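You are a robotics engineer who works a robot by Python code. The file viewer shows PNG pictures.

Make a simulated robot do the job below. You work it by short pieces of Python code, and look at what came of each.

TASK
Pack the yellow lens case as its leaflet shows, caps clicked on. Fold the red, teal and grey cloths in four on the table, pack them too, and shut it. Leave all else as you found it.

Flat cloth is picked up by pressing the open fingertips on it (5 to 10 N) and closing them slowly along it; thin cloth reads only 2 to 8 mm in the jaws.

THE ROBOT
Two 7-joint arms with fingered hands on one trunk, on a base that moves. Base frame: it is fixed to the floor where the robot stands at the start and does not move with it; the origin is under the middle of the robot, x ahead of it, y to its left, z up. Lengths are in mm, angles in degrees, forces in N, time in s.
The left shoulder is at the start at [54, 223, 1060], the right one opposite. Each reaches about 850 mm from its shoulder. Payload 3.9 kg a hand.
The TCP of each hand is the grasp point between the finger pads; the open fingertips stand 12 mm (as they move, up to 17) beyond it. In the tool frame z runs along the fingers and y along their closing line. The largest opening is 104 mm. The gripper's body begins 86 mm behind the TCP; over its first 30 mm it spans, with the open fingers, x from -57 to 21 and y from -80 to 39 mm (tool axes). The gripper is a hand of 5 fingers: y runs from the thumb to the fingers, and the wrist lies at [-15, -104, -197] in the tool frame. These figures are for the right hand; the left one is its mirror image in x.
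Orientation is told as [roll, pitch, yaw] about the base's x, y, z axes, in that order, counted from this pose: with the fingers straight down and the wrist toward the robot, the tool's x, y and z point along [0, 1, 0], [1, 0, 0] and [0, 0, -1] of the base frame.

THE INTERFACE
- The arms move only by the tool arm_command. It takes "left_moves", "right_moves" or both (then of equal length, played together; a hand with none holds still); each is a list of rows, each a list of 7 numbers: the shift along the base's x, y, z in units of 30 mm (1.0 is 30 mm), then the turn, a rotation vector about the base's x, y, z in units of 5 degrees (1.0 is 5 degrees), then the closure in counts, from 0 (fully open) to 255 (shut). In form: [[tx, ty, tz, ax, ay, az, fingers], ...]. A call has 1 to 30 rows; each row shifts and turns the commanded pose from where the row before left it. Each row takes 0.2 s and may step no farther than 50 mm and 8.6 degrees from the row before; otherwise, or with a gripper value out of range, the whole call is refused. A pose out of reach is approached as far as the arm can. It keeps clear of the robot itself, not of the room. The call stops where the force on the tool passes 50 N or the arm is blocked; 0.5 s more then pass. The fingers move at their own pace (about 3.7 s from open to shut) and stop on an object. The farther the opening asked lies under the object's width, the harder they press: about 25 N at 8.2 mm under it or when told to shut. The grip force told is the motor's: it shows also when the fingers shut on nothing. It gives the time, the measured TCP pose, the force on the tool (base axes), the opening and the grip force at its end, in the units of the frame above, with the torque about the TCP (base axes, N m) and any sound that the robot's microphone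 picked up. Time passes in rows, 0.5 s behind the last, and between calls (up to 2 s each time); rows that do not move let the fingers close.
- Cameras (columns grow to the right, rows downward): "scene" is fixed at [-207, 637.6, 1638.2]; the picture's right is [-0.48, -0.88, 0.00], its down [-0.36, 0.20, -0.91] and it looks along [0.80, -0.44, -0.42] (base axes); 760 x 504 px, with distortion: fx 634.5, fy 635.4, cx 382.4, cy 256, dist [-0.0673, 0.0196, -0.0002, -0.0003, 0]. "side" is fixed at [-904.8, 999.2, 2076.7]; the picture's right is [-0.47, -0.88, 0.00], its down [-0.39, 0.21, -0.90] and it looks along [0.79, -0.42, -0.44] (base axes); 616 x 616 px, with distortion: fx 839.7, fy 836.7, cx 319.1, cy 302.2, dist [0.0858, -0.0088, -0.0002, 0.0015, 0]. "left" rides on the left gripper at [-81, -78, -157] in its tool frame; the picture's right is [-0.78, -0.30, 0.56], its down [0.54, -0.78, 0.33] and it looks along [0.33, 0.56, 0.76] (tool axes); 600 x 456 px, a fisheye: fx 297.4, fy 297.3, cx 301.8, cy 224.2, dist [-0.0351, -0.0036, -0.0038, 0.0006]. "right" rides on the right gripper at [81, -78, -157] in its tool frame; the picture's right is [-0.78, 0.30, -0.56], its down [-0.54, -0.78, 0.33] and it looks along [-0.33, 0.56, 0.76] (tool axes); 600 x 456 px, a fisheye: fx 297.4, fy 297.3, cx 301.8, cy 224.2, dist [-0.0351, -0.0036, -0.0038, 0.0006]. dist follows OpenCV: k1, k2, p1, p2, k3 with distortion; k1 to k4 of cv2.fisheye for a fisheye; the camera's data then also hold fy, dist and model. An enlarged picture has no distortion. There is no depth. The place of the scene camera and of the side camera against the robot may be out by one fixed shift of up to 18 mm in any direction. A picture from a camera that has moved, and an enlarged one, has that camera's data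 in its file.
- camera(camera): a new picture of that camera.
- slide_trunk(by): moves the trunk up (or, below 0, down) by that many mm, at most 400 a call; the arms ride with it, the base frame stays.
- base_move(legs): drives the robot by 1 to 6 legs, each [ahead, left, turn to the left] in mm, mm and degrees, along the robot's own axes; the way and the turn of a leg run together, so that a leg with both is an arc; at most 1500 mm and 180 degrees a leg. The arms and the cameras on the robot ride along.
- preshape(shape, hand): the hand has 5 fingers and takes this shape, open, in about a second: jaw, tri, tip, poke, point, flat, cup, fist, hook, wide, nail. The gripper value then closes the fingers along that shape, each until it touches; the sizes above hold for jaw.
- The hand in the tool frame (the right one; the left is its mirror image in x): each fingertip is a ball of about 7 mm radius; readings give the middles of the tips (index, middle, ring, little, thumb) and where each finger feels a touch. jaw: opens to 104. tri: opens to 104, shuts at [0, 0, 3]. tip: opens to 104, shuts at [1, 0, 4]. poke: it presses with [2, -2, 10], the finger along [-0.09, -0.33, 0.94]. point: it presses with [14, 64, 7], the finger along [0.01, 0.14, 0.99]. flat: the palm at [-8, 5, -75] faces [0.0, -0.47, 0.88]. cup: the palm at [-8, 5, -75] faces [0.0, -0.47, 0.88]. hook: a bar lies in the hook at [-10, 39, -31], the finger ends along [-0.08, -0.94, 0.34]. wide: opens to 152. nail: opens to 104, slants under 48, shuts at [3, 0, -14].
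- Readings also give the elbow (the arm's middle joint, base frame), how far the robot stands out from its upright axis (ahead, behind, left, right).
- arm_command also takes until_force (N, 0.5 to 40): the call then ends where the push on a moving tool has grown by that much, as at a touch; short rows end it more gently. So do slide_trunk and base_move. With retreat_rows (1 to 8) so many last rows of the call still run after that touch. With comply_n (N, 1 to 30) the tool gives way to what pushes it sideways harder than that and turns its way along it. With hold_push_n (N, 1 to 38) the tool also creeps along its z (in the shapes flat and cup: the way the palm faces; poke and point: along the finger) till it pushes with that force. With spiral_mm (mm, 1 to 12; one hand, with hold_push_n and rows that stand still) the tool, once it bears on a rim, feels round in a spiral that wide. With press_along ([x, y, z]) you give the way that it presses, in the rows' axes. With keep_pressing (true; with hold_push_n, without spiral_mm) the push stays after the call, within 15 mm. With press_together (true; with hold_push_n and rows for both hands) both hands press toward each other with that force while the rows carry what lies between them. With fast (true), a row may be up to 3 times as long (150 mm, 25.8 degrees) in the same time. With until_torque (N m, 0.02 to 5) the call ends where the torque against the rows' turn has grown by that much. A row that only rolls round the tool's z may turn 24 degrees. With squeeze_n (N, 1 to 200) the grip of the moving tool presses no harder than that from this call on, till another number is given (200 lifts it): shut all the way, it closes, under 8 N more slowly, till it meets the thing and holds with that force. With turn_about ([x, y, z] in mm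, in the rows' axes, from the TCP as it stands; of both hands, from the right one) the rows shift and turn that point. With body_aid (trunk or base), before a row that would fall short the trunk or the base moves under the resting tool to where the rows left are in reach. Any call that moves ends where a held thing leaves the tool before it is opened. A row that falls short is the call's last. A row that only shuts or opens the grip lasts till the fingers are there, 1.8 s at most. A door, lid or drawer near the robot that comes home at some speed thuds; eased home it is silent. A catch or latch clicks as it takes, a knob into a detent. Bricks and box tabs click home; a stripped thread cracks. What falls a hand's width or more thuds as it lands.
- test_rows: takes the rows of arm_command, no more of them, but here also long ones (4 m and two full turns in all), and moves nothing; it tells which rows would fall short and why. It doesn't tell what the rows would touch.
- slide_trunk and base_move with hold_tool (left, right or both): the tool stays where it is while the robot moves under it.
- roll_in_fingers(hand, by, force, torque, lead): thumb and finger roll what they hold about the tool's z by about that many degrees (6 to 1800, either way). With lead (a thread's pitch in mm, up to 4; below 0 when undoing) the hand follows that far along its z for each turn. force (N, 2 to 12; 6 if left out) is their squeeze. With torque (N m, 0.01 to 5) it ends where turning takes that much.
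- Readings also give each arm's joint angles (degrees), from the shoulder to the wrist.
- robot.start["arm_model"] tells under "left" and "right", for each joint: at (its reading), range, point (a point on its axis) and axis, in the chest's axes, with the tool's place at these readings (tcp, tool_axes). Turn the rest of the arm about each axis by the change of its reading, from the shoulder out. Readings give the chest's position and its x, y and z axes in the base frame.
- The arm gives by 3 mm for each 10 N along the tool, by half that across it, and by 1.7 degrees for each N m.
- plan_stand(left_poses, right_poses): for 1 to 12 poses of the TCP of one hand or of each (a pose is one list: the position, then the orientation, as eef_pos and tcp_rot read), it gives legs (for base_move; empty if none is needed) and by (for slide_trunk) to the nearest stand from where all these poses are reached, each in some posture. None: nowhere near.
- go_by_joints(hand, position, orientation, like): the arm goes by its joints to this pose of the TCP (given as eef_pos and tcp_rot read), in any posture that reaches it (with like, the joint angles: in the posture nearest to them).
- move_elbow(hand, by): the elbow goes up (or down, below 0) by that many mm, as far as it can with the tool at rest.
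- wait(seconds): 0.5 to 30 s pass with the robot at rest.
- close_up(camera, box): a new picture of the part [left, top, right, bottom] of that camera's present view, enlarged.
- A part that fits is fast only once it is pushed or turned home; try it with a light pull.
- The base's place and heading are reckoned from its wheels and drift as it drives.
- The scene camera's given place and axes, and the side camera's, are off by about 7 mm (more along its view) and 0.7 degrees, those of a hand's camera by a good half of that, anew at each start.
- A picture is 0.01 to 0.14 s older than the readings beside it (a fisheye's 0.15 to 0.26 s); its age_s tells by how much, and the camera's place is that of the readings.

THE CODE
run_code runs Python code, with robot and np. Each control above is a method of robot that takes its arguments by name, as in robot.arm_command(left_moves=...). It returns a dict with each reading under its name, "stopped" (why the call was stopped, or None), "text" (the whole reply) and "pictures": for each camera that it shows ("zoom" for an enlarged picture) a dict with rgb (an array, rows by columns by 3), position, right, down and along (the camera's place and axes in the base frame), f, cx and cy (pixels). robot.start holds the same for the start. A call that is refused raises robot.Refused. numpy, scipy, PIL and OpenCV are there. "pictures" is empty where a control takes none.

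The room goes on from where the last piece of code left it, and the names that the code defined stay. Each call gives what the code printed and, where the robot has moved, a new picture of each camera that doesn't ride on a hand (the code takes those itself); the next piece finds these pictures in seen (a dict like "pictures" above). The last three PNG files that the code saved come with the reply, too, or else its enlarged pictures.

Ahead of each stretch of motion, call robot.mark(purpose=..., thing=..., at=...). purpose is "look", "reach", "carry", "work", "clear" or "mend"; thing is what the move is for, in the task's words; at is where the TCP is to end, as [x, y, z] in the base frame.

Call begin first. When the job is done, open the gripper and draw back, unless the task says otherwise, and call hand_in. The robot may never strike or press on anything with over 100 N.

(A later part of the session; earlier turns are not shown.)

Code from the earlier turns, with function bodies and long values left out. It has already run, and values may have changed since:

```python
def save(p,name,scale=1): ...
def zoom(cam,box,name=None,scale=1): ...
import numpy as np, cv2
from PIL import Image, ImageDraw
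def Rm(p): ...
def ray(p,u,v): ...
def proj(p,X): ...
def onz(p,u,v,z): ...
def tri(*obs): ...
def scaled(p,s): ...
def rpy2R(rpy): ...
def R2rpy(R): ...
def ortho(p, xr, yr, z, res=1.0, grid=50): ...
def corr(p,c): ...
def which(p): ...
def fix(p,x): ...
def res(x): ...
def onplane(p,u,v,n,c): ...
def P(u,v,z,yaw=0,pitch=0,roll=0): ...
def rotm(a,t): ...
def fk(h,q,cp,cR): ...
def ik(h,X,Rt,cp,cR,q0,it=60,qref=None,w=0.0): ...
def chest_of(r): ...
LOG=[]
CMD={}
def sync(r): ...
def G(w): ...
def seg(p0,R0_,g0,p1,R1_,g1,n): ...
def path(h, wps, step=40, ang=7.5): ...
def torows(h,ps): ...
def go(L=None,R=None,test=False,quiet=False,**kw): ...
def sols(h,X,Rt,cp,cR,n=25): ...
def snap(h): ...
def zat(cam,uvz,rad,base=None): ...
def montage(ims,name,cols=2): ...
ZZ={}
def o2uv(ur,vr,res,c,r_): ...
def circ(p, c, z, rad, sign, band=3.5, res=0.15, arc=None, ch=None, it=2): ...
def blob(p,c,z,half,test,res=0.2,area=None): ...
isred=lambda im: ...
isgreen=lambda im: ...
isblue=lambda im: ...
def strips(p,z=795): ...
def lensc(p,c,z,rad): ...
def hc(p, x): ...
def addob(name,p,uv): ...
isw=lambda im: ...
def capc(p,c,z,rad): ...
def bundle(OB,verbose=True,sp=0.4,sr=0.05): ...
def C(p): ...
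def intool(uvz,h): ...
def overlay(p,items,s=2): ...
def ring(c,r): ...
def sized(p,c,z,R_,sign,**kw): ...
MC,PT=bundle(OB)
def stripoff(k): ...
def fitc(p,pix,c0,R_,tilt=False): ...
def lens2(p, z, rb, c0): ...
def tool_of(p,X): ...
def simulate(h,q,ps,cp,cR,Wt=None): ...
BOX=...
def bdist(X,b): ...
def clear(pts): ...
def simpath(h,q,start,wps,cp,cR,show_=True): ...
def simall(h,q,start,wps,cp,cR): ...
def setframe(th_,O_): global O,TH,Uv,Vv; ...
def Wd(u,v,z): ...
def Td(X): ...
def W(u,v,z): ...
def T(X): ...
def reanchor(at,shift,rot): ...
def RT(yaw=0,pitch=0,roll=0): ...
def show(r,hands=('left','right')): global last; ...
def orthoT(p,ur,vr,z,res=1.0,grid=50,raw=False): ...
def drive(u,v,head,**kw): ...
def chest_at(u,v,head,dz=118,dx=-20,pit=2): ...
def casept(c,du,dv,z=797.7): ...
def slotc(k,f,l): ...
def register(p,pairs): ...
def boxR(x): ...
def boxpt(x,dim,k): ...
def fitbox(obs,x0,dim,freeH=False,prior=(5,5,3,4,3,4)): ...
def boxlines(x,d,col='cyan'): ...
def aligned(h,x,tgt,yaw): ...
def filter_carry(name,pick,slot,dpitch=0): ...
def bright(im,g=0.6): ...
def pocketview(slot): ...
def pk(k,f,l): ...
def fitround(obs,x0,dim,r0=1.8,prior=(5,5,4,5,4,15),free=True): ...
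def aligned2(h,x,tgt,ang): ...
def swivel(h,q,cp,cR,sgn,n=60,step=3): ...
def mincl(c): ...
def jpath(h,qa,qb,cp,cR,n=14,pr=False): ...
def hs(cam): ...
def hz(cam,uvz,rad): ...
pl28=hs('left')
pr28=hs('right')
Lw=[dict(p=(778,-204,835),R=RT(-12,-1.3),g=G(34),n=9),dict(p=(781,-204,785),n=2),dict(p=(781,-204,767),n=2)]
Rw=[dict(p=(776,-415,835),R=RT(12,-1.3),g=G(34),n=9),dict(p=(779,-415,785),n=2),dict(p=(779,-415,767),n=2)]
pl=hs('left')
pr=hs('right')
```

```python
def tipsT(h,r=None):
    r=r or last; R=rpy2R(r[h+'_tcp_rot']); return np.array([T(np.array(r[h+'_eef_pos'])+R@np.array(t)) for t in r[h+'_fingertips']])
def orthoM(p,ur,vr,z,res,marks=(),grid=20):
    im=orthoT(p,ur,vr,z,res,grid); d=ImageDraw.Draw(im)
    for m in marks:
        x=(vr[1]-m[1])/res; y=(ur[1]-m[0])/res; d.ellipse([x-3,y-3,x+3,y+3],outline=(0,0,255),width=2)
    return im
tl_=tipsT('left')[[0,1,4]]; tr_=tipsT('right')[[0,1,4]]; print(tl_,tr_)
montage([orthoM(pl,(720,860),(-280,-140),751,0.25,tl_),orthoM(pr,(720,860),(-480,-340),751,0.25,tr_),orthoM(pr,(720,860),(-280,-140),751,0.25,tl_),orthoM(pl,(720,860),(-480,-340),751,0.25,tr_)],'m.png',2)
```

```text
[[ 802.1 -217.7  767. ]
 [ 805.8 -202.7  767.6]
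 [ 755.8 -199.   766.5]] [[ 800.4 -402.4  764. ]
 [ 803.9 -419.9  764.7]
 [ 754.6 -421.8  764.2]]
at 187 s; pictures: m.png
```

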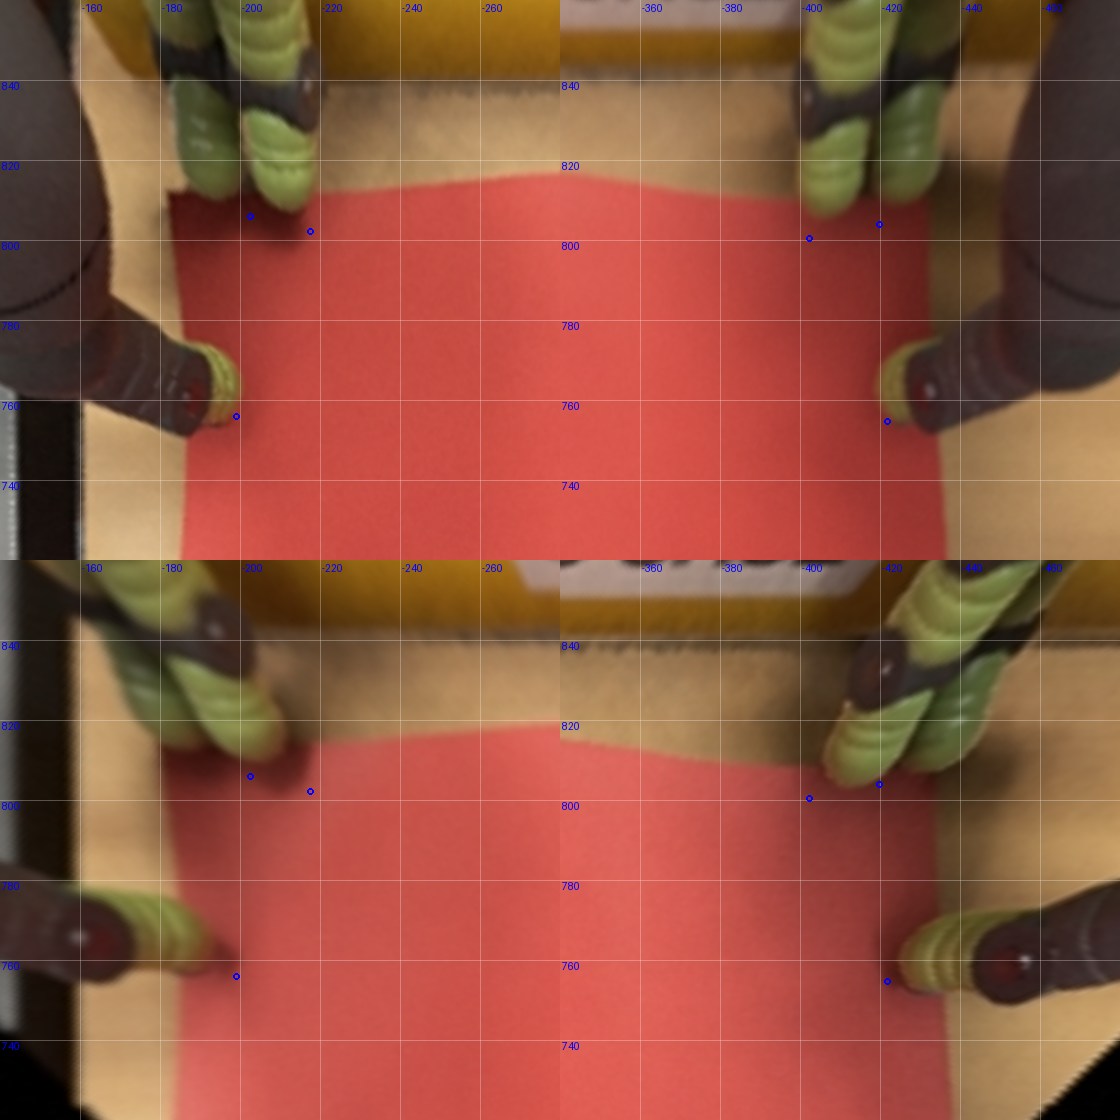

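```python
sync(last)
robot.mark(purpose='reach',thing='red cloth',at=[float(x) for x in W(774,-204,762)])
r=go(L=[dict(p=(774,-204,769),R=RT(-12,-1.0),g=G(33),n=1),dict(p=(774,-204,764),n=1)],R=[dict(p=(773.5,-416,767),R=RT(12,-1.0),g=G(33),n=1),dict(p=(773.5,-416,764),n=1)])
def pinch_rows(w,still=3,step=4.,shut=4):
    ws=[dict(n=still,g=G(w))] if still else []
    x=w-step
    while x>12: ws.append(dict(n=1,g=G(x))); x-=step
    ws.append(dict(n=shut,g=255)); return ws
if abs(r['left_ft_force'][2])<4 and abs(r['right_ft_force'][2])<4:
    r=go(L=pinch_rows(33),R=pinch_rows(33),hold_push_n=7,squeeze_n=20)
pl=hs('left'); pr=hs('right')
montage([Image.fromarray(x['rgb']) for x in (hz('left',T(last['left_eef_pos']),50),hz('right',T(last['right_eef_pos']),50),hz('right',T(last['left_eef_pos']),50),hz('left',T(last['right_eef_pos']),50))],'m.png',2)
```

```text
t 188.4 stopped: 
L UVz [ 774.6 -203.9  762.1] ypr [-12.   -0.1  -0.2] F [ 0.7 -0.2  2.1] w 35.7 gf 6.2 elb [ 574.  115. 1013.] q [ 54.  34. -78.  93.  23. -66.  72.]
R UVz [ 773.5 -416.   763.3] ypr [12.1 -1.  -0.1] F [-0.2  0.1  0.1] w 31.8 gf 0.0 elb [ 377. -527.  932.] q [ 38.  12. -37.  75.  27. -60.   4.]
t 191.1 stopped: stopped in row 6 (left hand): the held thing left the tool; the commanded pose is now the 
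L UVz [ 775.4 -205.5  762.1] ypr [-12.1  -0.4  -0.5] F [0.1 0.3 4.2] w 21.0 gf 0.0 elb [ 573.  114. 1012.] q [ 54.  33. -78.  93.  23. -66.  72.]
R UVz [ 774.7 -415.   761.4] ypr [12.1 -1.2 -0. ] F [0.1 0.3 2.7] w 12.6 gf 2.3 elb [ 378. -525.  932.] q [ 38.  12. -37.  74.  27. -60.   4.]
at 191 s; pictures: scene, side, m.png
```

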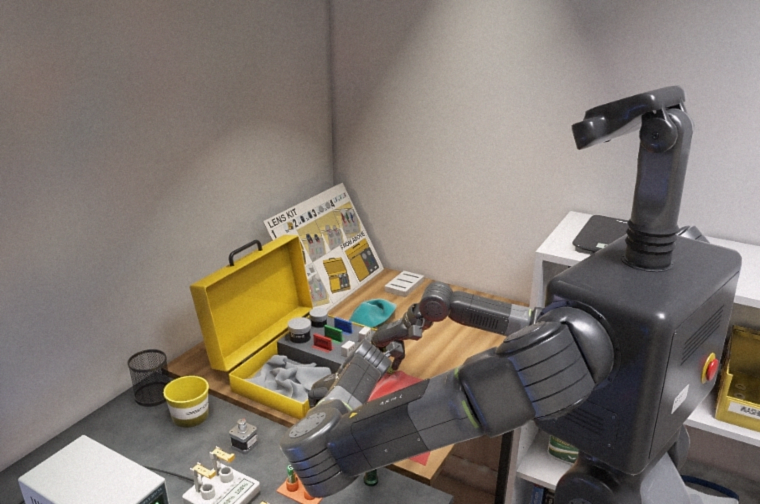

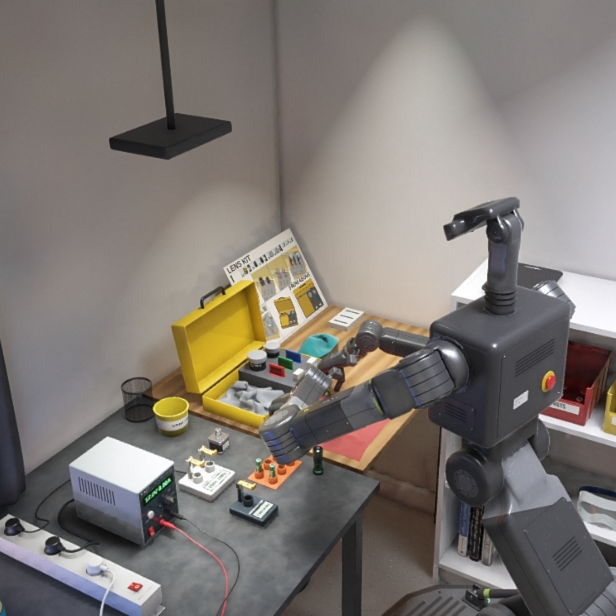

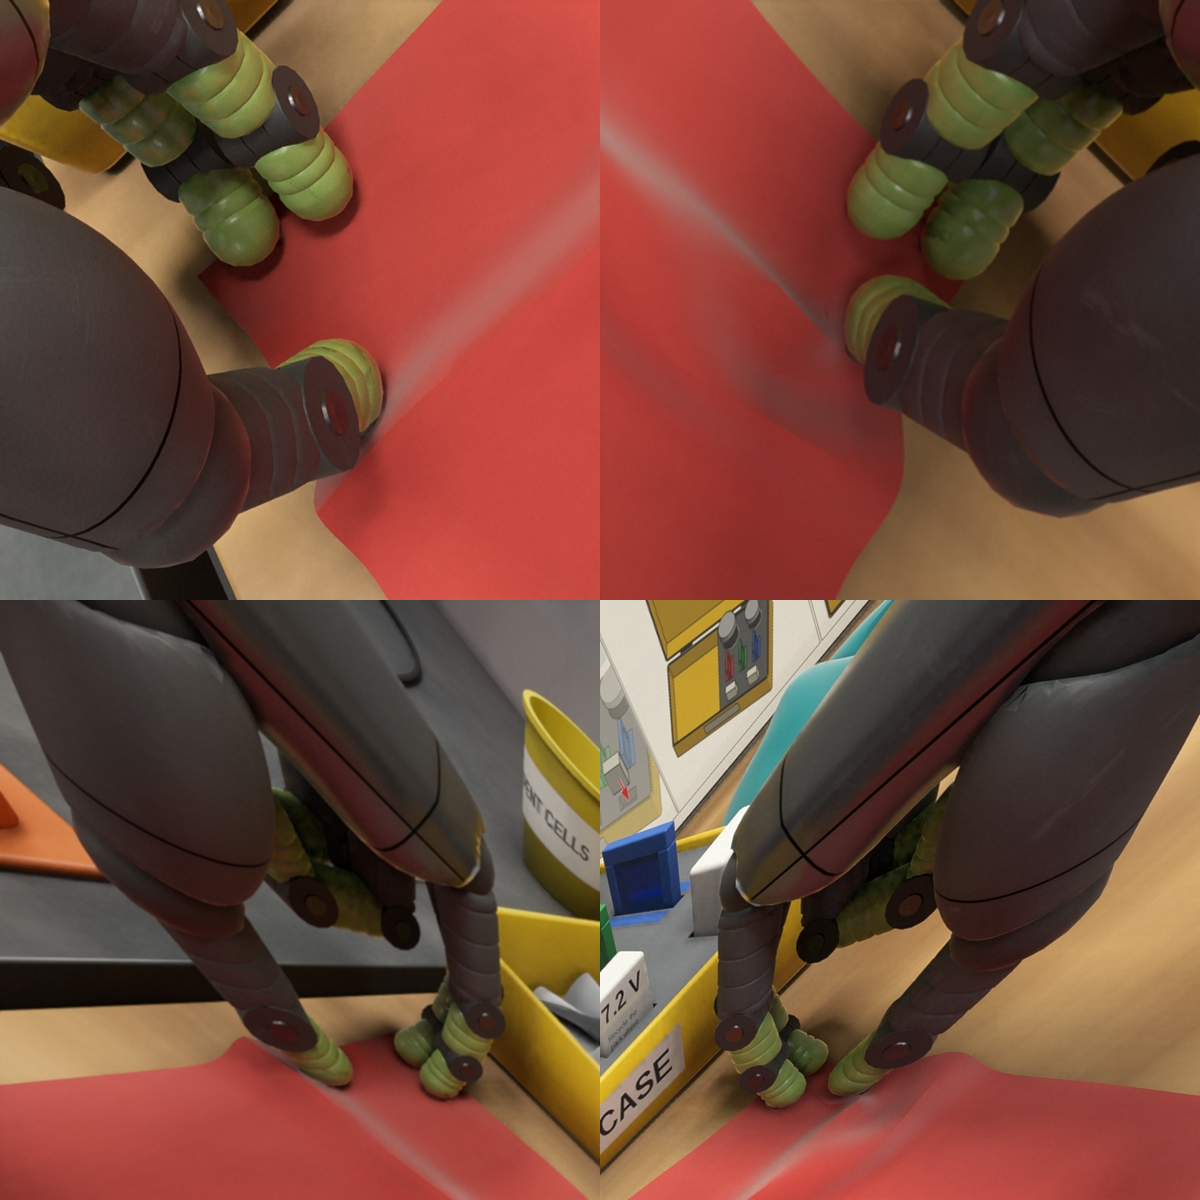

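```python
print(last['text'])
print(tipsT('left')[[0,1,4]], tipsT('right')[[0,1,4]])
print(LOG[-2])
montage([orthoM(pl,(680,860),(-320,-140),751,0.3,tipsT('left')[[0,1,4]]),orthoM(pr,(680,860),(-480,-300),751,0.3,tipsT('right')[[0,1,4]])],'m.png',2)
```

```text
time: 191.1
left_eef_pos: [771.5, 223.8, 762.1]
left_tcp_rot: [-0.5, -0.4, 19.8]
left_ft_force: [-0.1, 0.3, 4.2]
left_mean force: [0.44, 0.27, 5.87]
left_moment: [-0.03, 0.01, -0.02]
left_grip_width: 21.0
left_grip_force: 0.0
left_shape: tri
left_fingertips: [[-8.8, 18.1, 3.8], [9.2, 18.1, 4.9], [24.7, -7.2, -55.2], [35.5, -8.0, -62.2], [-0.5, -16.5, 2.6]]
left_joint angles: [54.3, 33.4, -78.2, 92.9, 23.1, -66.1, 71.7]
left_elbow: [431.0, 388.0, 1012.0]
right_eef_pos: [881.6, 45.5, 761.4]
right_tcp_rot: [0.0, -1.2, 44.0]
right_ft_force: [-0.1, 0.3, 2.7]
right_mean force: [-0.31, 0.15, 5.3]
right_moment: [-0.01, 0.01, -0.02]
right_grip_width: 12.6
right_grip_force: 2.3
right_shape: tri
right_fingertips: [[8.4, 10.0, 2.5], [-8.5, 12.0, 2.8], [-25.1, -5.8, -60.9], [-36.5, -7.4, -67.2], [0.4, -10.6, 0.7]]
right_joint angles: [38.1, 12.3, -36.9, 74.2, 27.2, -60.0, 4.3]
right_elbow: [603.0, -258.0, 932.0]
left joints allow a turn about the tool's z of: [50.0, -130.0]
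right joints allow a turn about the tool's z of: [100.0, -70.0]
trunk travel left (down, up): [-298.0, 93.0]
robot x, y, heading: [308.0, -55.2, 16.8]
stands out: [630.0, 370.0, 460.0, 360.0]
chest position: [288.9, -59.3, 1183.4]
chest axes: [[0.9561, 0.2911, -0.0342], [-0.2913, 0.9566, -0.0004], [0.0325, 0.0104, 0.9994]]
stopped in row 6 (left hand): the held thing left the tool; the commanded pose is now the measured one
[[ 791.3 -217.9  758.5]
 [ 795.1 -200.3  757.2]
 [ 759.2 -202.5  759.4]] [[ 782.8 -404.7  759.1]
 [ 788.3 -420.8  758.9]
 [ 764.3 -416.9  760.5]]
time: 188.4
left_eef_pos: [770.0, 224.7, 762.1]
left_tcp_rot: [-0.2, -0.1, 19.9]
left_ft_force: [0.7, 0.2, 2.1]
left_moment: [-0.02, -0.02, -0.01]
left_grip_width: 35.7
left_grip_force: 6.2
left_shape: tri
left_fingertips: [[-8.9, 23.6, 3.9], [9.4, 24.2, 5.0], [24.7, -7.2, -55.2], [35.5, -8.0, -62.2], [0.1, -25.1, 1.5]]
left_joint angles: [54.5, 33.6, -78.5, 93.2, 23.3, -66.4, 71.8]
left_elbow: [431.0, 389.0, 1013.0]
right_eef_pos: [881.1, 44.1, 763.3]
right_tcp_rot: [-0.1, -1.0, 44.0]
right_ft_force: [-0.2, 0.0, 0.1]
right_moment: [0.0, -0.01, -0.02]
right_grip_width: 31.8
right_grip_force: 0.0
right_shape: tri
right_fingertips: [[9.2, 23.8, 4.1], [-8.6, 23.5, 3.4], [-24.7, -6.7, -55.5], [-36.0, -7.7, -60.9], [0.2, -23.4, 3.2]]
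right_joint angles: [38.1, 12.5, -37.0, 74.9, 27.1, -60.5, 4.5]
right_elbow: [603.0, -260.0, 932.0]
left joints allow a turn about the tool's z of: [50.0, -130.0]
right joints allow a turn about the tool's z of: [110.0, -70.0]
trunk travel left (down, up): [-298.0, 94.0]
robot x, y, heading: [308.0, -55.2, 16.8]
stands out: [640.0, 370.0, 460.0, 360.0]
chest position: [289.3, -59.3, 1183.4]
chest axes: [[0.9561, 0.2911, -0.0345], [-0.2913, 0.9566, -0.0003], [0.0329, 0.0104, 0.9994]]
at 191 s; pictures: m.png
```

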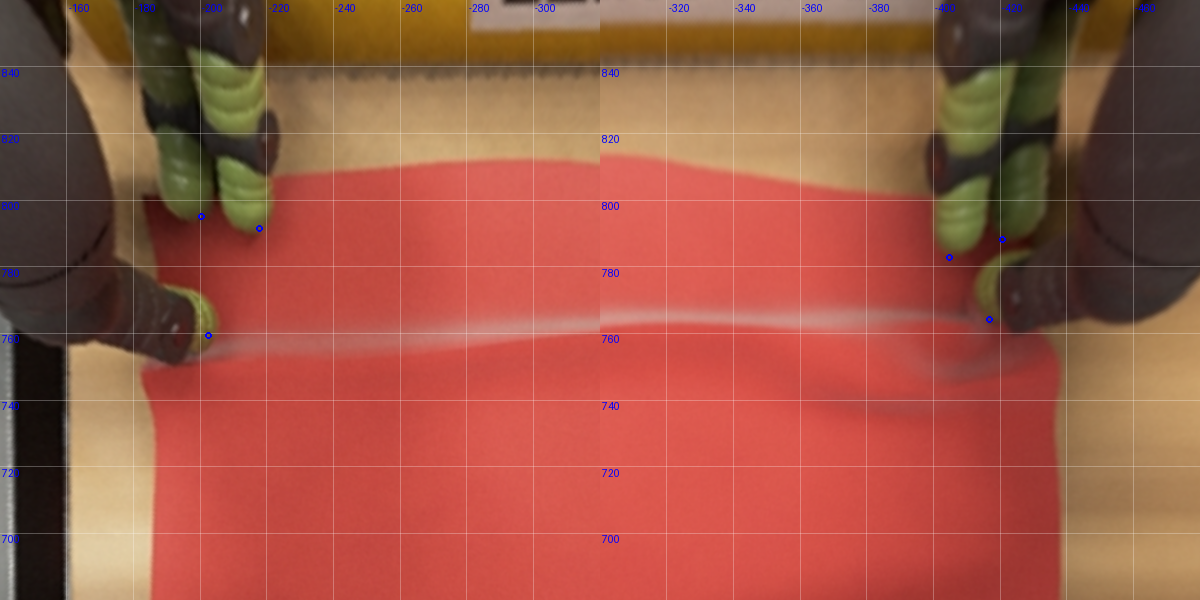

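```python
tl_=tipsT('left'); tr_=tipsT('right')
ims=[hz('right',(tl_[4]+tl_[0])/2,36),hz('left',(tr_[4]+tr_[0])/2,36),hz('left',tl_[4],25),hz('right',tr_[4],25)]
out=[]
for p,tt in zip(ims,(tl_,tr_,tl_,tr_)):
    im=Image.fromarray(np.clip(255*(p['rgb']/255.)**0.7,0,255).astype(np.uint8)); d=ImageDraw.Draw(im)
    for t in tt[[0,1,4]]:
        a=proj(p,W(*t)); b=proj(p,W(t[0],t[1],750)); d.line([tuple(a),tuple(b)],fill=(0,0,255)); d.ellipse([a[0]-2,a[1]-2,a[0]+2,a[1]+2],fill=(255,255,0))
    out.append(im)
montage(out,'m.png',2)
```

```text
at 191 s; pictures: m.png
```

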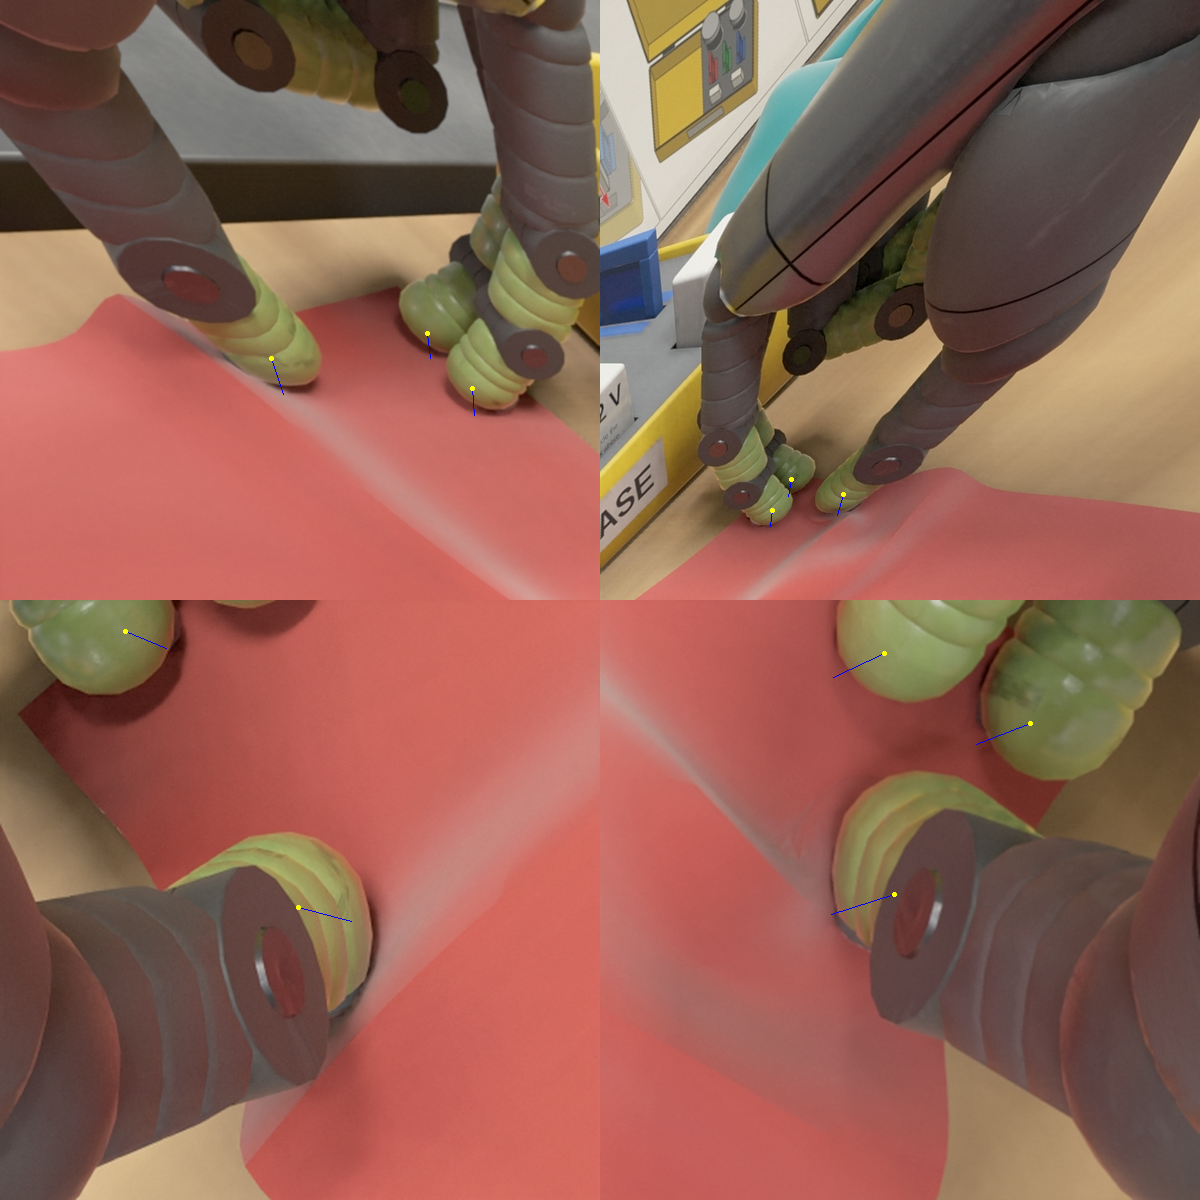

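```python
sync(last); CMD['left']['g']=G(21); CMD['right']['g']=G(21)
robot.mark(purpose='mend',thing='red cloth',at=[float(x) for x in W(768,-204,762)])
def mom(h,r=None): r=r or last; return Td(r[h+'_moment'])
r=go(L=[dict(p=(774,-205,778),n=2),dict(p=(768,-204,778),R=RT(-12,-3),g=G(42),n=4),dict(p=(768,-204,766),n=1)],
     R=[dict(p=(774,-415,778),n=2),dict(p=(768,-416,778),R=RT(12,-3),g=G(42),n=4),dict(p=(768,-416,766),n=1)])
Z0={h:(mom(h),Td(last[h+'_ft_force'])) for h in ('left','right')}
for h in Z0: print(h,Z0[h],np.array(last[h+'_fingertips'])[[0,1,4]].tolist(),tipsT(h)[[0,1,4]].tolist())
pl=hs('left'); pr=hs('right')
montage([orthoM(pl,(680,860),(-320,-140),751,0.3,tipsT('left')[[0,1,4]]),orthoM(pr,(680,860),(-480,-300),751,0.3,tipsT('right')[[0,1,4]])]+[Image.fromarray(x['rgb']) for x in (hz('right',T(last['left_eef_pos']),50),hz('left',T(last['right_eef_pos']),50))],'m.png',2)
```

```text
t 193.3 stopped: 
L UVz [ 767.8 -203.7  764.3] ypr [-12.   -2.8   0. ] F [0.3 0.1 0.1] w 42.0 gf 0.1 elb [ 568.  119. 1008.] q [ 53.  34. -78.  96.  19. -68.  74.]
R UVz [ 767.9 -416.   764.1] ypr [12.1 -2.7 -0. ] F [ 0.4 -0.6  0.1] w 41.3 gf 0.0 elb [ 367. -530.  926.] q [ 36.  14. -36.  78.  27. -60.   5.]
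left (array([-0.,  0., -0.]), array([0.3, 0.1, 0.1])) [[-9.2, 28.3, 3.8], [9.2, 28.2, 4.3], [0.0, -29.2, 2.9]] [[793.7496075466073, -218.61733474613678, 761.8869851633184], [797.5013758175312, -200.6037307644704, 761.382697117668], [739.4430510022943, -197.66858633818066, 759.9770489236779]]
right (array([0.1, 0.1, 0.1]), array([ 0.4, -0.6,  0.1])) [[9.0, 27.6, 4.9], [-8.7, 28.2, 4.3], [0.1, -29.3, 3.2]] [[793.2432109491509, -401.40374581042363, 760.5055776522726], [797.5118422389038, -418.59080221689845, 761.1331754476755], [739.4564109291398, -422.0368585136747, 759.5233333943291]]
at 193 s; pictures: scene, side, m.png
```

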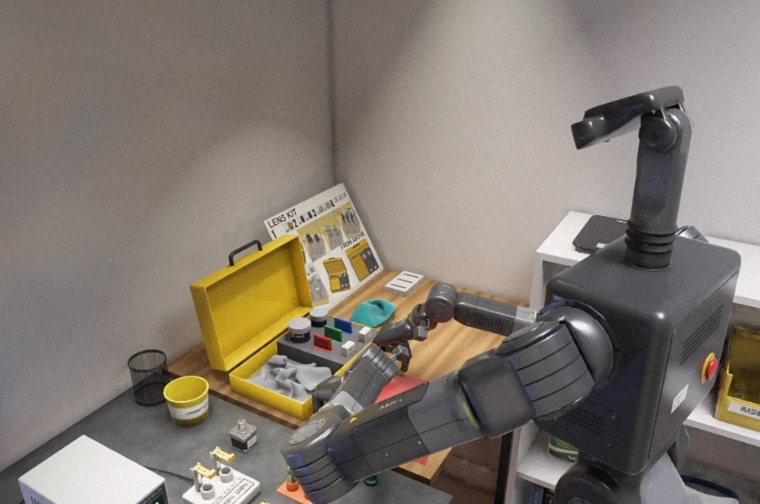

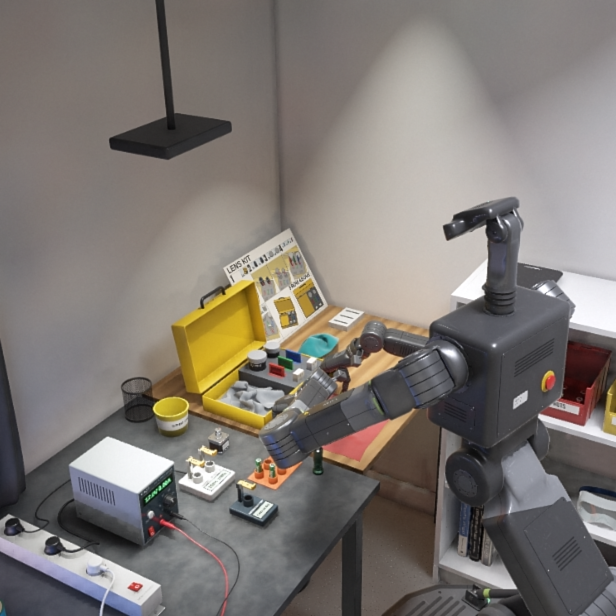

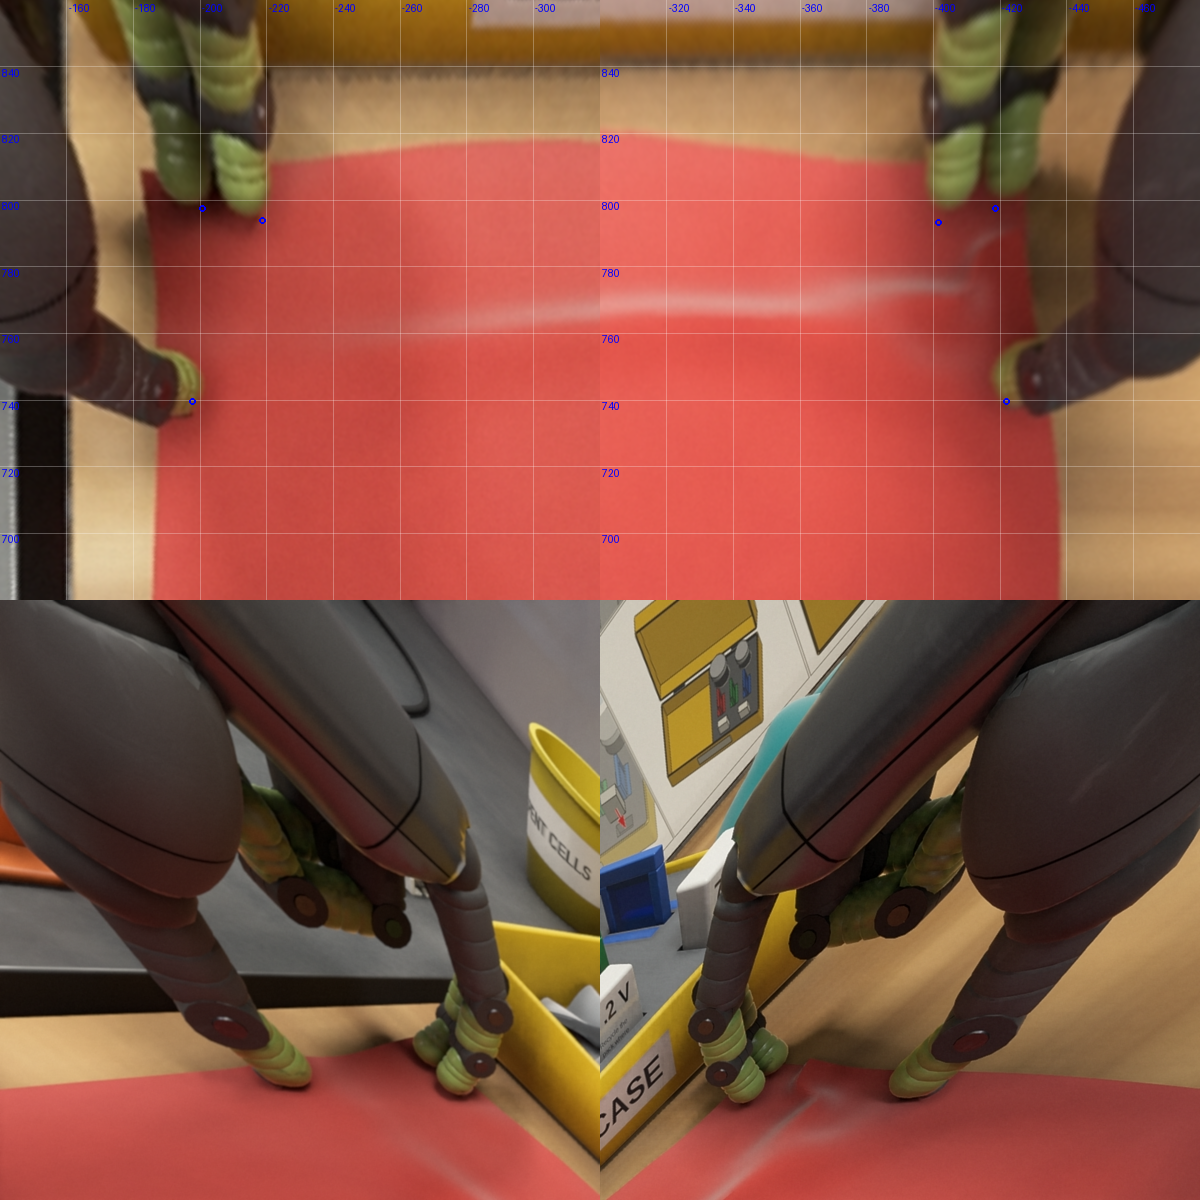

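```python
robot.mark(purpose='reach',thing='red cloth',at=[float(x) for x in W(774,-204,761)])
sync(last)
r=go(L=[dict(p=(774,-204,764),R=RT(-12,-3),g=G(31),n=2)],R=[dict(p=(774,-415,764),R=RT(12,-3),g=G(31),n=2)])
Z0={h:(np.array(last[h+'_moment']),np.array(last[h+'_ft_force'])) for h in ('left','right')}
r=go(L=[dict(n=4)],R=[dict(n=4)],hold_push_n=8,keep_pressing=True)
def bal(h):
    M=Td(np.array(last[h+'_moment'])-Z0[h][0]); F=Td(np.array(last[h+'_ft_force'])-Z0[h][1])
    print(h,'F',F.round(1),'M',[round(float(x),3) for x in M],'load centre dU,dV',round(-M[1]/F[2]*1000,1),round(M[0]/F[2]*1000,1),'tips',np.array(last[h+'_fingertips'])[[0,1,4]].tolist(),'z',tipsT(h)[[0,1,4],2].round(1))
bal('left'); bal('right')
```

```text
t 194.4 stopped: 
L UVz [ 774.5 -203.8  764.8] ypr [-12.   -3.1   0.3] F [0.1 0.1 0.1] w 29.0 gf 0.1 elb [ 569.  117. 1009.] q [ 53.  34. -78.  95.  19. -67.  73.]
R UVz [ 773.5 -414.7  764.2] ypr [12.1 -3.1  0.1] F [ 0.1 -0.2  0. ] w 31.1 gf 0.0 elb [ 370. -528.  928.] q [ 37.  13. -36.  76.  27. -59.   5.]
t 195.8 stopped: 
L UVz [ 774.3 -204.5  763.5] ypr [-12.   -3.1   0.2] F [0.2 0.7 9.2] w 29.7 gf 0.0 elb [ 570.  116. 1008.] q [ 53.  34. -78.  94.  19. -67.  73.]
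R UVz [ 774.3 -414.8  763.7] ypr [12.  -3.1  0.1] F [-1.  -0.1  8. ] w 30.4 gf 0.0 elb [ 372. -527.  929.] q [ 37.  13. -36.  75.  27. -58.   4.]
  > left_touch: [-, -, -, -, [-3.0, -25.8, 11.8]]
left F [0.1 0.6 9.1] M [0.031, 0.24, -0.02] load centre dU,dV -26.3 3.4 tips [[-8.2, 21.7, 3.2], [8.6, 23.4, 4.6], [0.6, -23.5, 2.7]] z [761.4 760.2 759.5]
right F [-1.1  0.1  8. ] M [-0.083, 0.169, -0.04] load centre dU,dV -21.2 -10.4 tips [[9.5, 23.0, 3.6], [-8.8, 22.9, 3.1], [-0.2, -23.2, 3.2]] z [761.4 761.8 759.2]
at 196 s; pictures: scene, side
```

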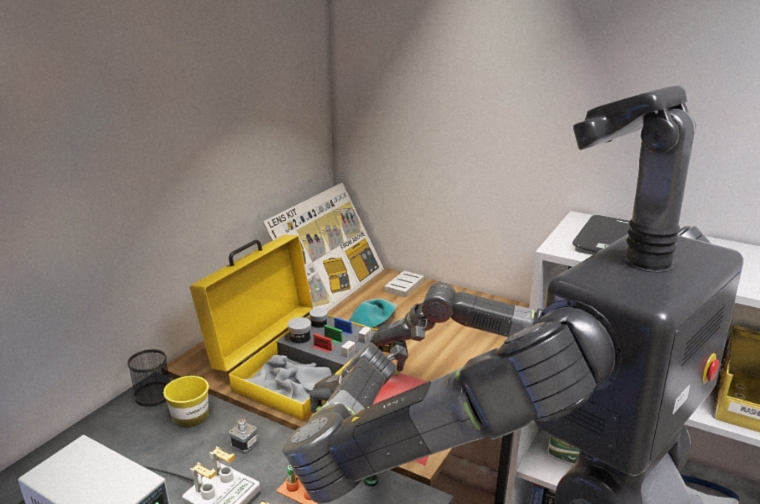

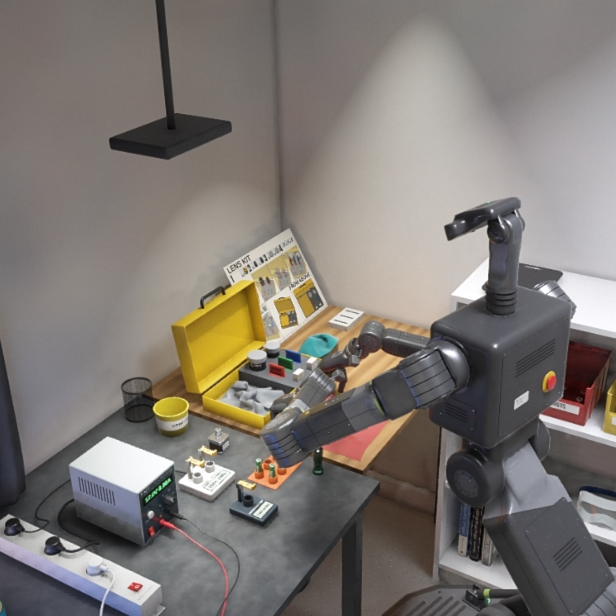

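```python
sync(last)
r=go(L=[dict(R=RT(-12,0.0),n=2),dict(n=2)],R=[dict(R=RT(12,0.3),n=2),dict(n=2)],hold_push_n=8,keep_pressing=True)
bal('left'); bal('right')
```

```text
t 196.9 stopped: 
L UVz [ 775.8 -204.3  762.1] ypr [-11.9  -0.2  -0.3] F [0.7 1.1 6.5] w 31.5 gf 0.0 elb [ 573.  113. 1010.] q [ 54.  33. -77.  93.  23. -66.  71.]
R UVz [ 775.6 -414.8  762.4] ypr [12.1 -0.2 -0.1] F [-0.3 -0.9  6.4] w 31.1 gf 0.0 elb [ 382. -524.  935.] q [ 39.  12. -37.  73.  27. -61.   4.]
  > left_touch: [-, -, -, -, [-4.5, -27.0, 12.0]]
left F [0.6 1.  6.4] M [0.035, 0.037, 0.01] load centre dU,dV -5.8 5.5 tips [[-8.7, 22.1, 4.8], [8.6, 23.4, 4.6], [-1.0, -24.9, 3.2]] z [757.4 757.5 758.8]
right F [-0.4 -0.7  6.4] M [0.004, 0.045, 0.0] load centre dU,dV -7.0 0.6 tips [[8.5, 21.9, 4.3], [-8.8, 22.9, 3.1], [0.4, -24.6, 3.3]] z [758.2 759.4 759. ]
at 197 s; pictures: scene, side
```

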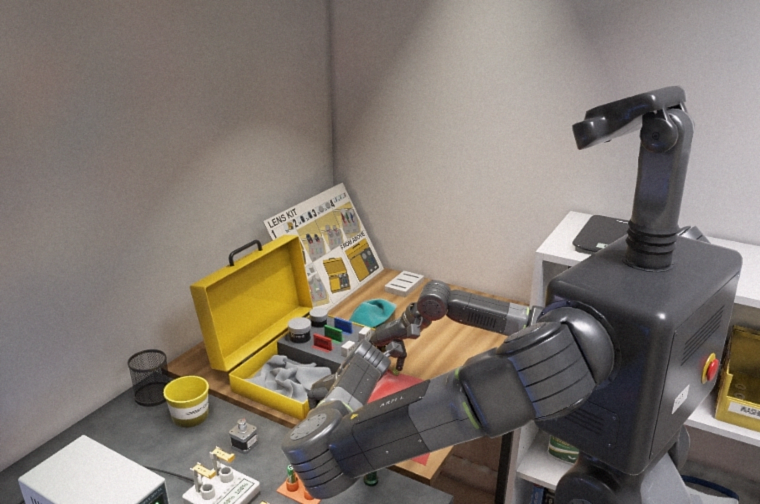

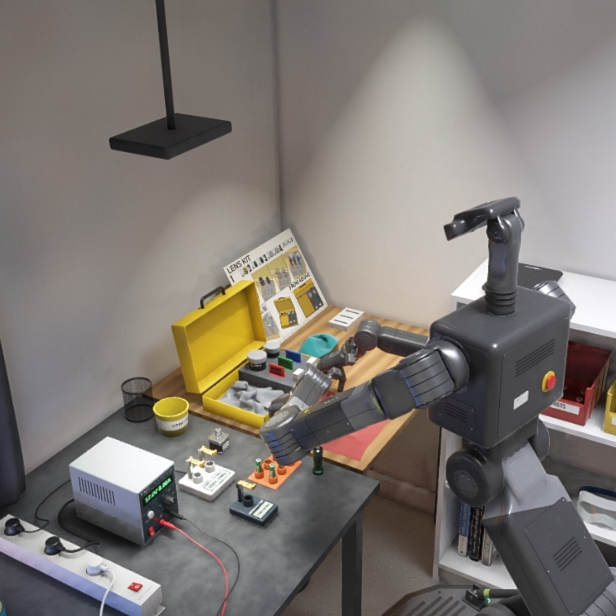

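```python
def look4(name='m.png',rad=40):
    tl_=tipsT('left'); tr_=tipsT('right')
    ims=[hz('right',(tl_[4]+tl_[0])/2,rad),hz('left',(tr_[4]+tr_[0])/2,rad),hz('left',(tl_[4]+tl_[0])/2,rad),hz('right',(tr_[4]+tr_[0])/2,rad)]
    montage([Image.fromarray(np.clip(255*(p['rgb']/255.)**0.75,0,255).astype(np.uint8)) for p in ims],name,2); return ims
look4('before.png')
sync(last)
robot.mark(purpose='work',thing='red cloth',at=[float(x) for x in W(775,-204,762)])
ws=[dict(n=2,g=G(31)),dict(n=2,g=G(27)),dict(n=2,g=G(23)),dict(n=2,g=G(19))]
r=go(L=ws,R=ws,hold_push_n=10,keep_pressing=True)
bal('left'); bal('right'); look4('after.png');
```

```text
t 199.7 stopped: 
L UVz [ 774.8 -205.4  761.4] ypr [-12.   -0.3  -0.5] F [-0.3 -0.1  9.6] w 16.4 gf 1.2 elb [ 571.  113. 1009.] q [ 54.  33. -77.  92.  23. -66.  71.]
R UVz [ 776.  -413.3  760.6] ypr [12.  -0.7 -0.1] F [ 1.1 -0.1 11.3] w 13.6 gf 0.8 elb [ 382. -522.  934.] q [ 39.  12. -37.  73.  27. -60.   4.]
  > left_touch: [-, -, -, -, [-3.1, -14.2, 11.6]]
  > right_touch: [-, -, -, -, [4.5, -10.5, 11.2]]
left F [-0.3 -0.1  9.5] M [-0.01, 0.041, -0.01] load centre dU,dV -4.3 -1.0 tips [[-8.4, 14.5, 3.1], [9.0, 14.2, 3.4], [0.0, -12.5, 2.3]] z [758.4 758.  759. ]
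right F [ 1.   0.1 11.3] M [-0.006, 0.028, 0.0] load centre dU,dV -2.4 -0.6 tips [[8.2, 9.9, 2.6], [-8.8, 10.7, 3.6], [1.0, -8.3, 0.8]] z [758.1 757.1 759.7]
at 200 s; pictures: scene, side, before.png, after.png
```

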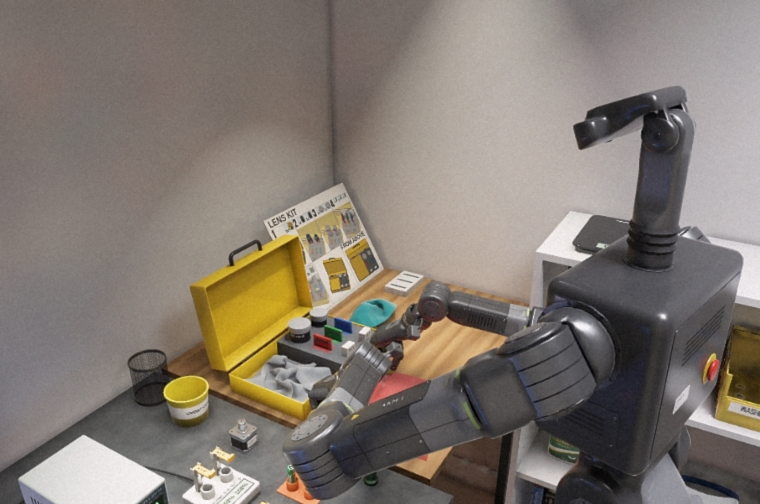

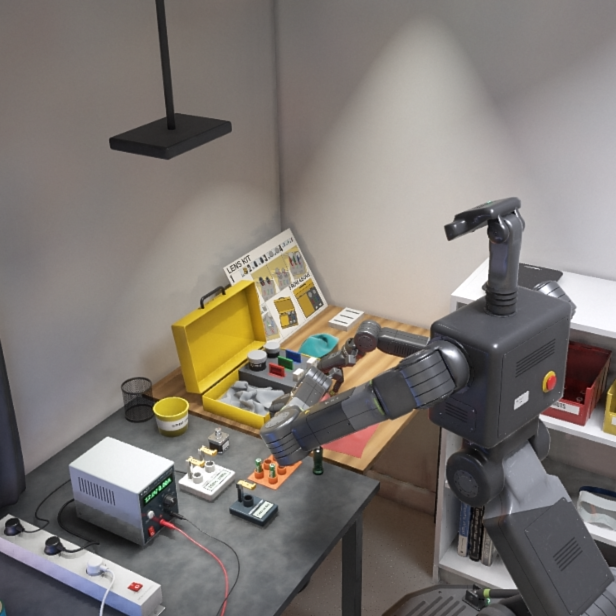

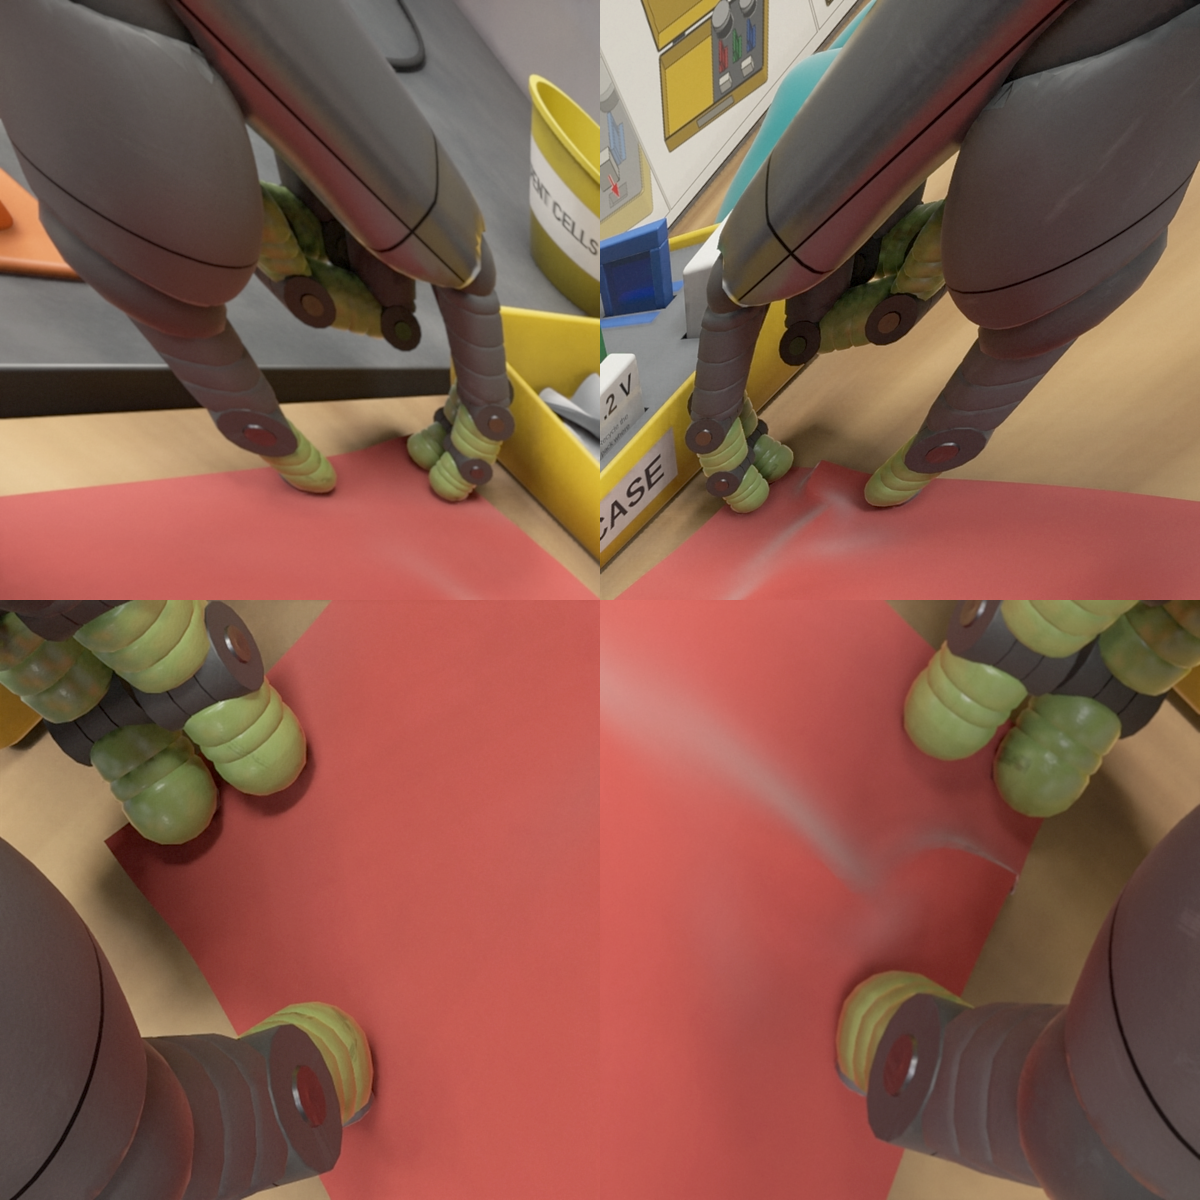

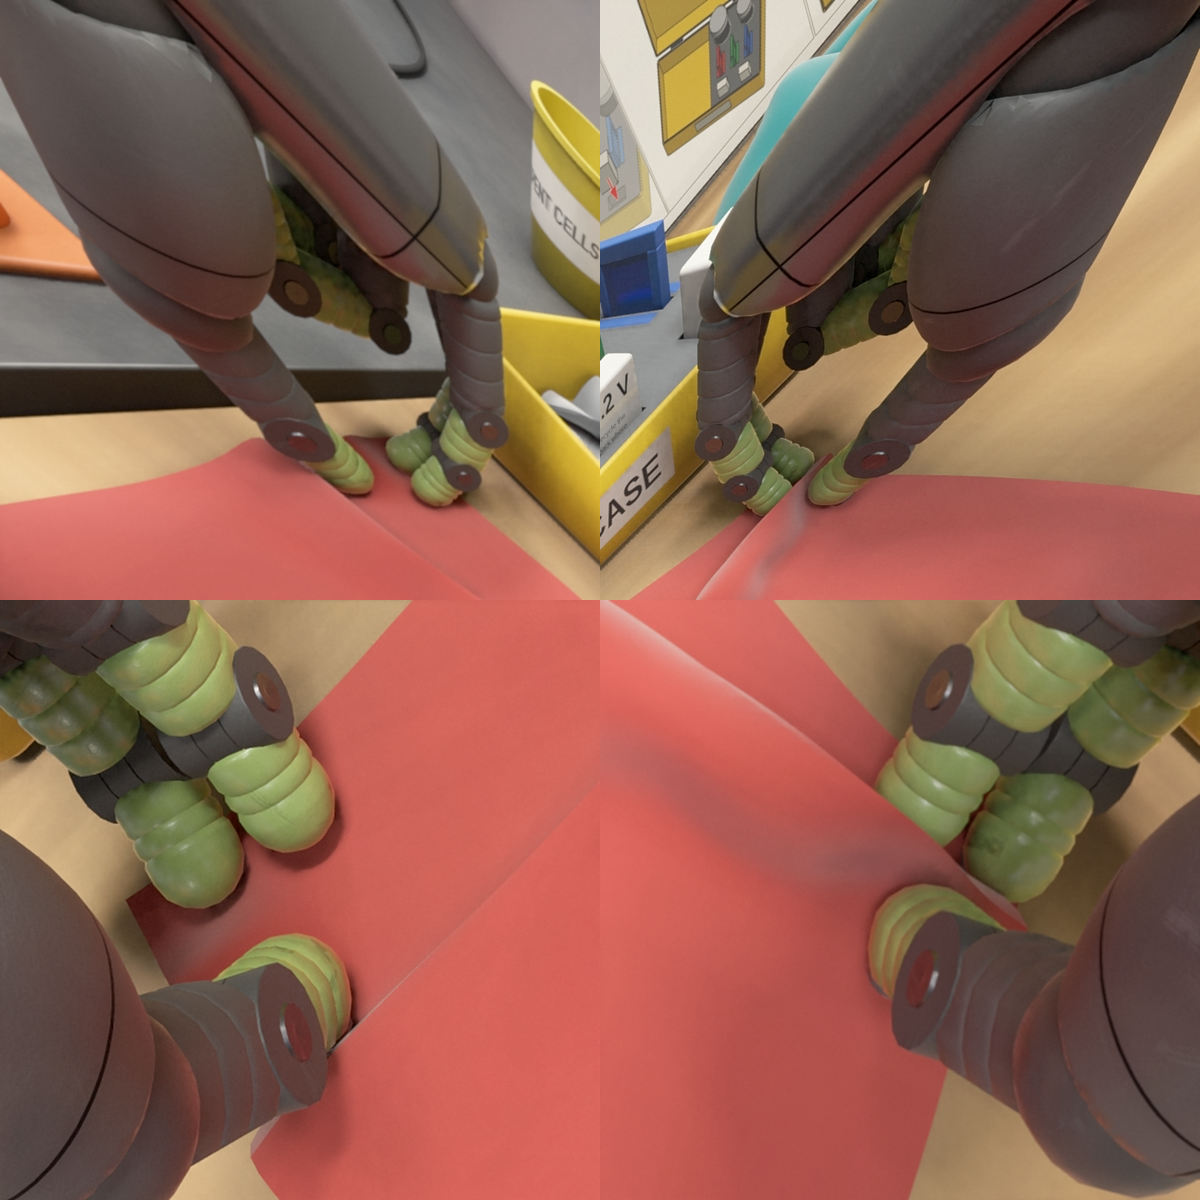

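```python
sync(last)
robot.mark(purpose='work',thing='red cloth',at=[float(x) for x in W(776,-413,761)])
r=go(R=[dict(n=5,g=255)],hold_push_n=8,squeeze_n=20)
print(last['right_fingertips'])
sync(last)
robot.mark(purpose='mend',thing='red cloth',at=[float(x) for x in W(760,-205,762)])
r=go(L=[dict(p=(773,-205,780),g=G(19),n=2),dict(p=(761,-206,780),R=RT(-12,0),g=G(56),n=7),dict(p=(761,-206,766),n=1)])
pl=hs('left'); pr=hs('right')
montage([orthoM(pl,(680,860),(-320,-140),751,0.3,tipsT('left')[[0,1,4]]),orthoM(pr,(680,860),(-480,-300),751,0.3,tipsT('right')[[0,1,4]])],'o.png',2)
look4();
```

```text
t 201.1 stopped: 
R UVz [ 775.5 -412.7  761.3] ypr [12.1 -0.7  0.1] F [0.6 1.  9. ] w 4.5 gf 19.4 elb [ 382. -523.  934.] q [ 39.  12. -37.  73.  27. -60.   4.]
  > left_touch: [-, -, -, -, [-2.9, -15.1, 11.7]]
[[7.0, 8.7, 3.3], [-9.8, 4.8, 2.6], [-24.9, -4.8, -66.1], [-37.4, -6.4, -70.6], [0.4, -4.4, 0.9]]
t 203.4 stopped: 
L UVz [ 760.5 -204.5  762.5] ypr [-12.    0.3   0.4] F [0.3 0.8 3.2] w 54.6 gf 0.0 elb [ 569.  114. 1006.] q [ 53.  33. -77.  95.  22. -69.  72.]
at 203 s; pictures: scene, side, o.png, m.png
```

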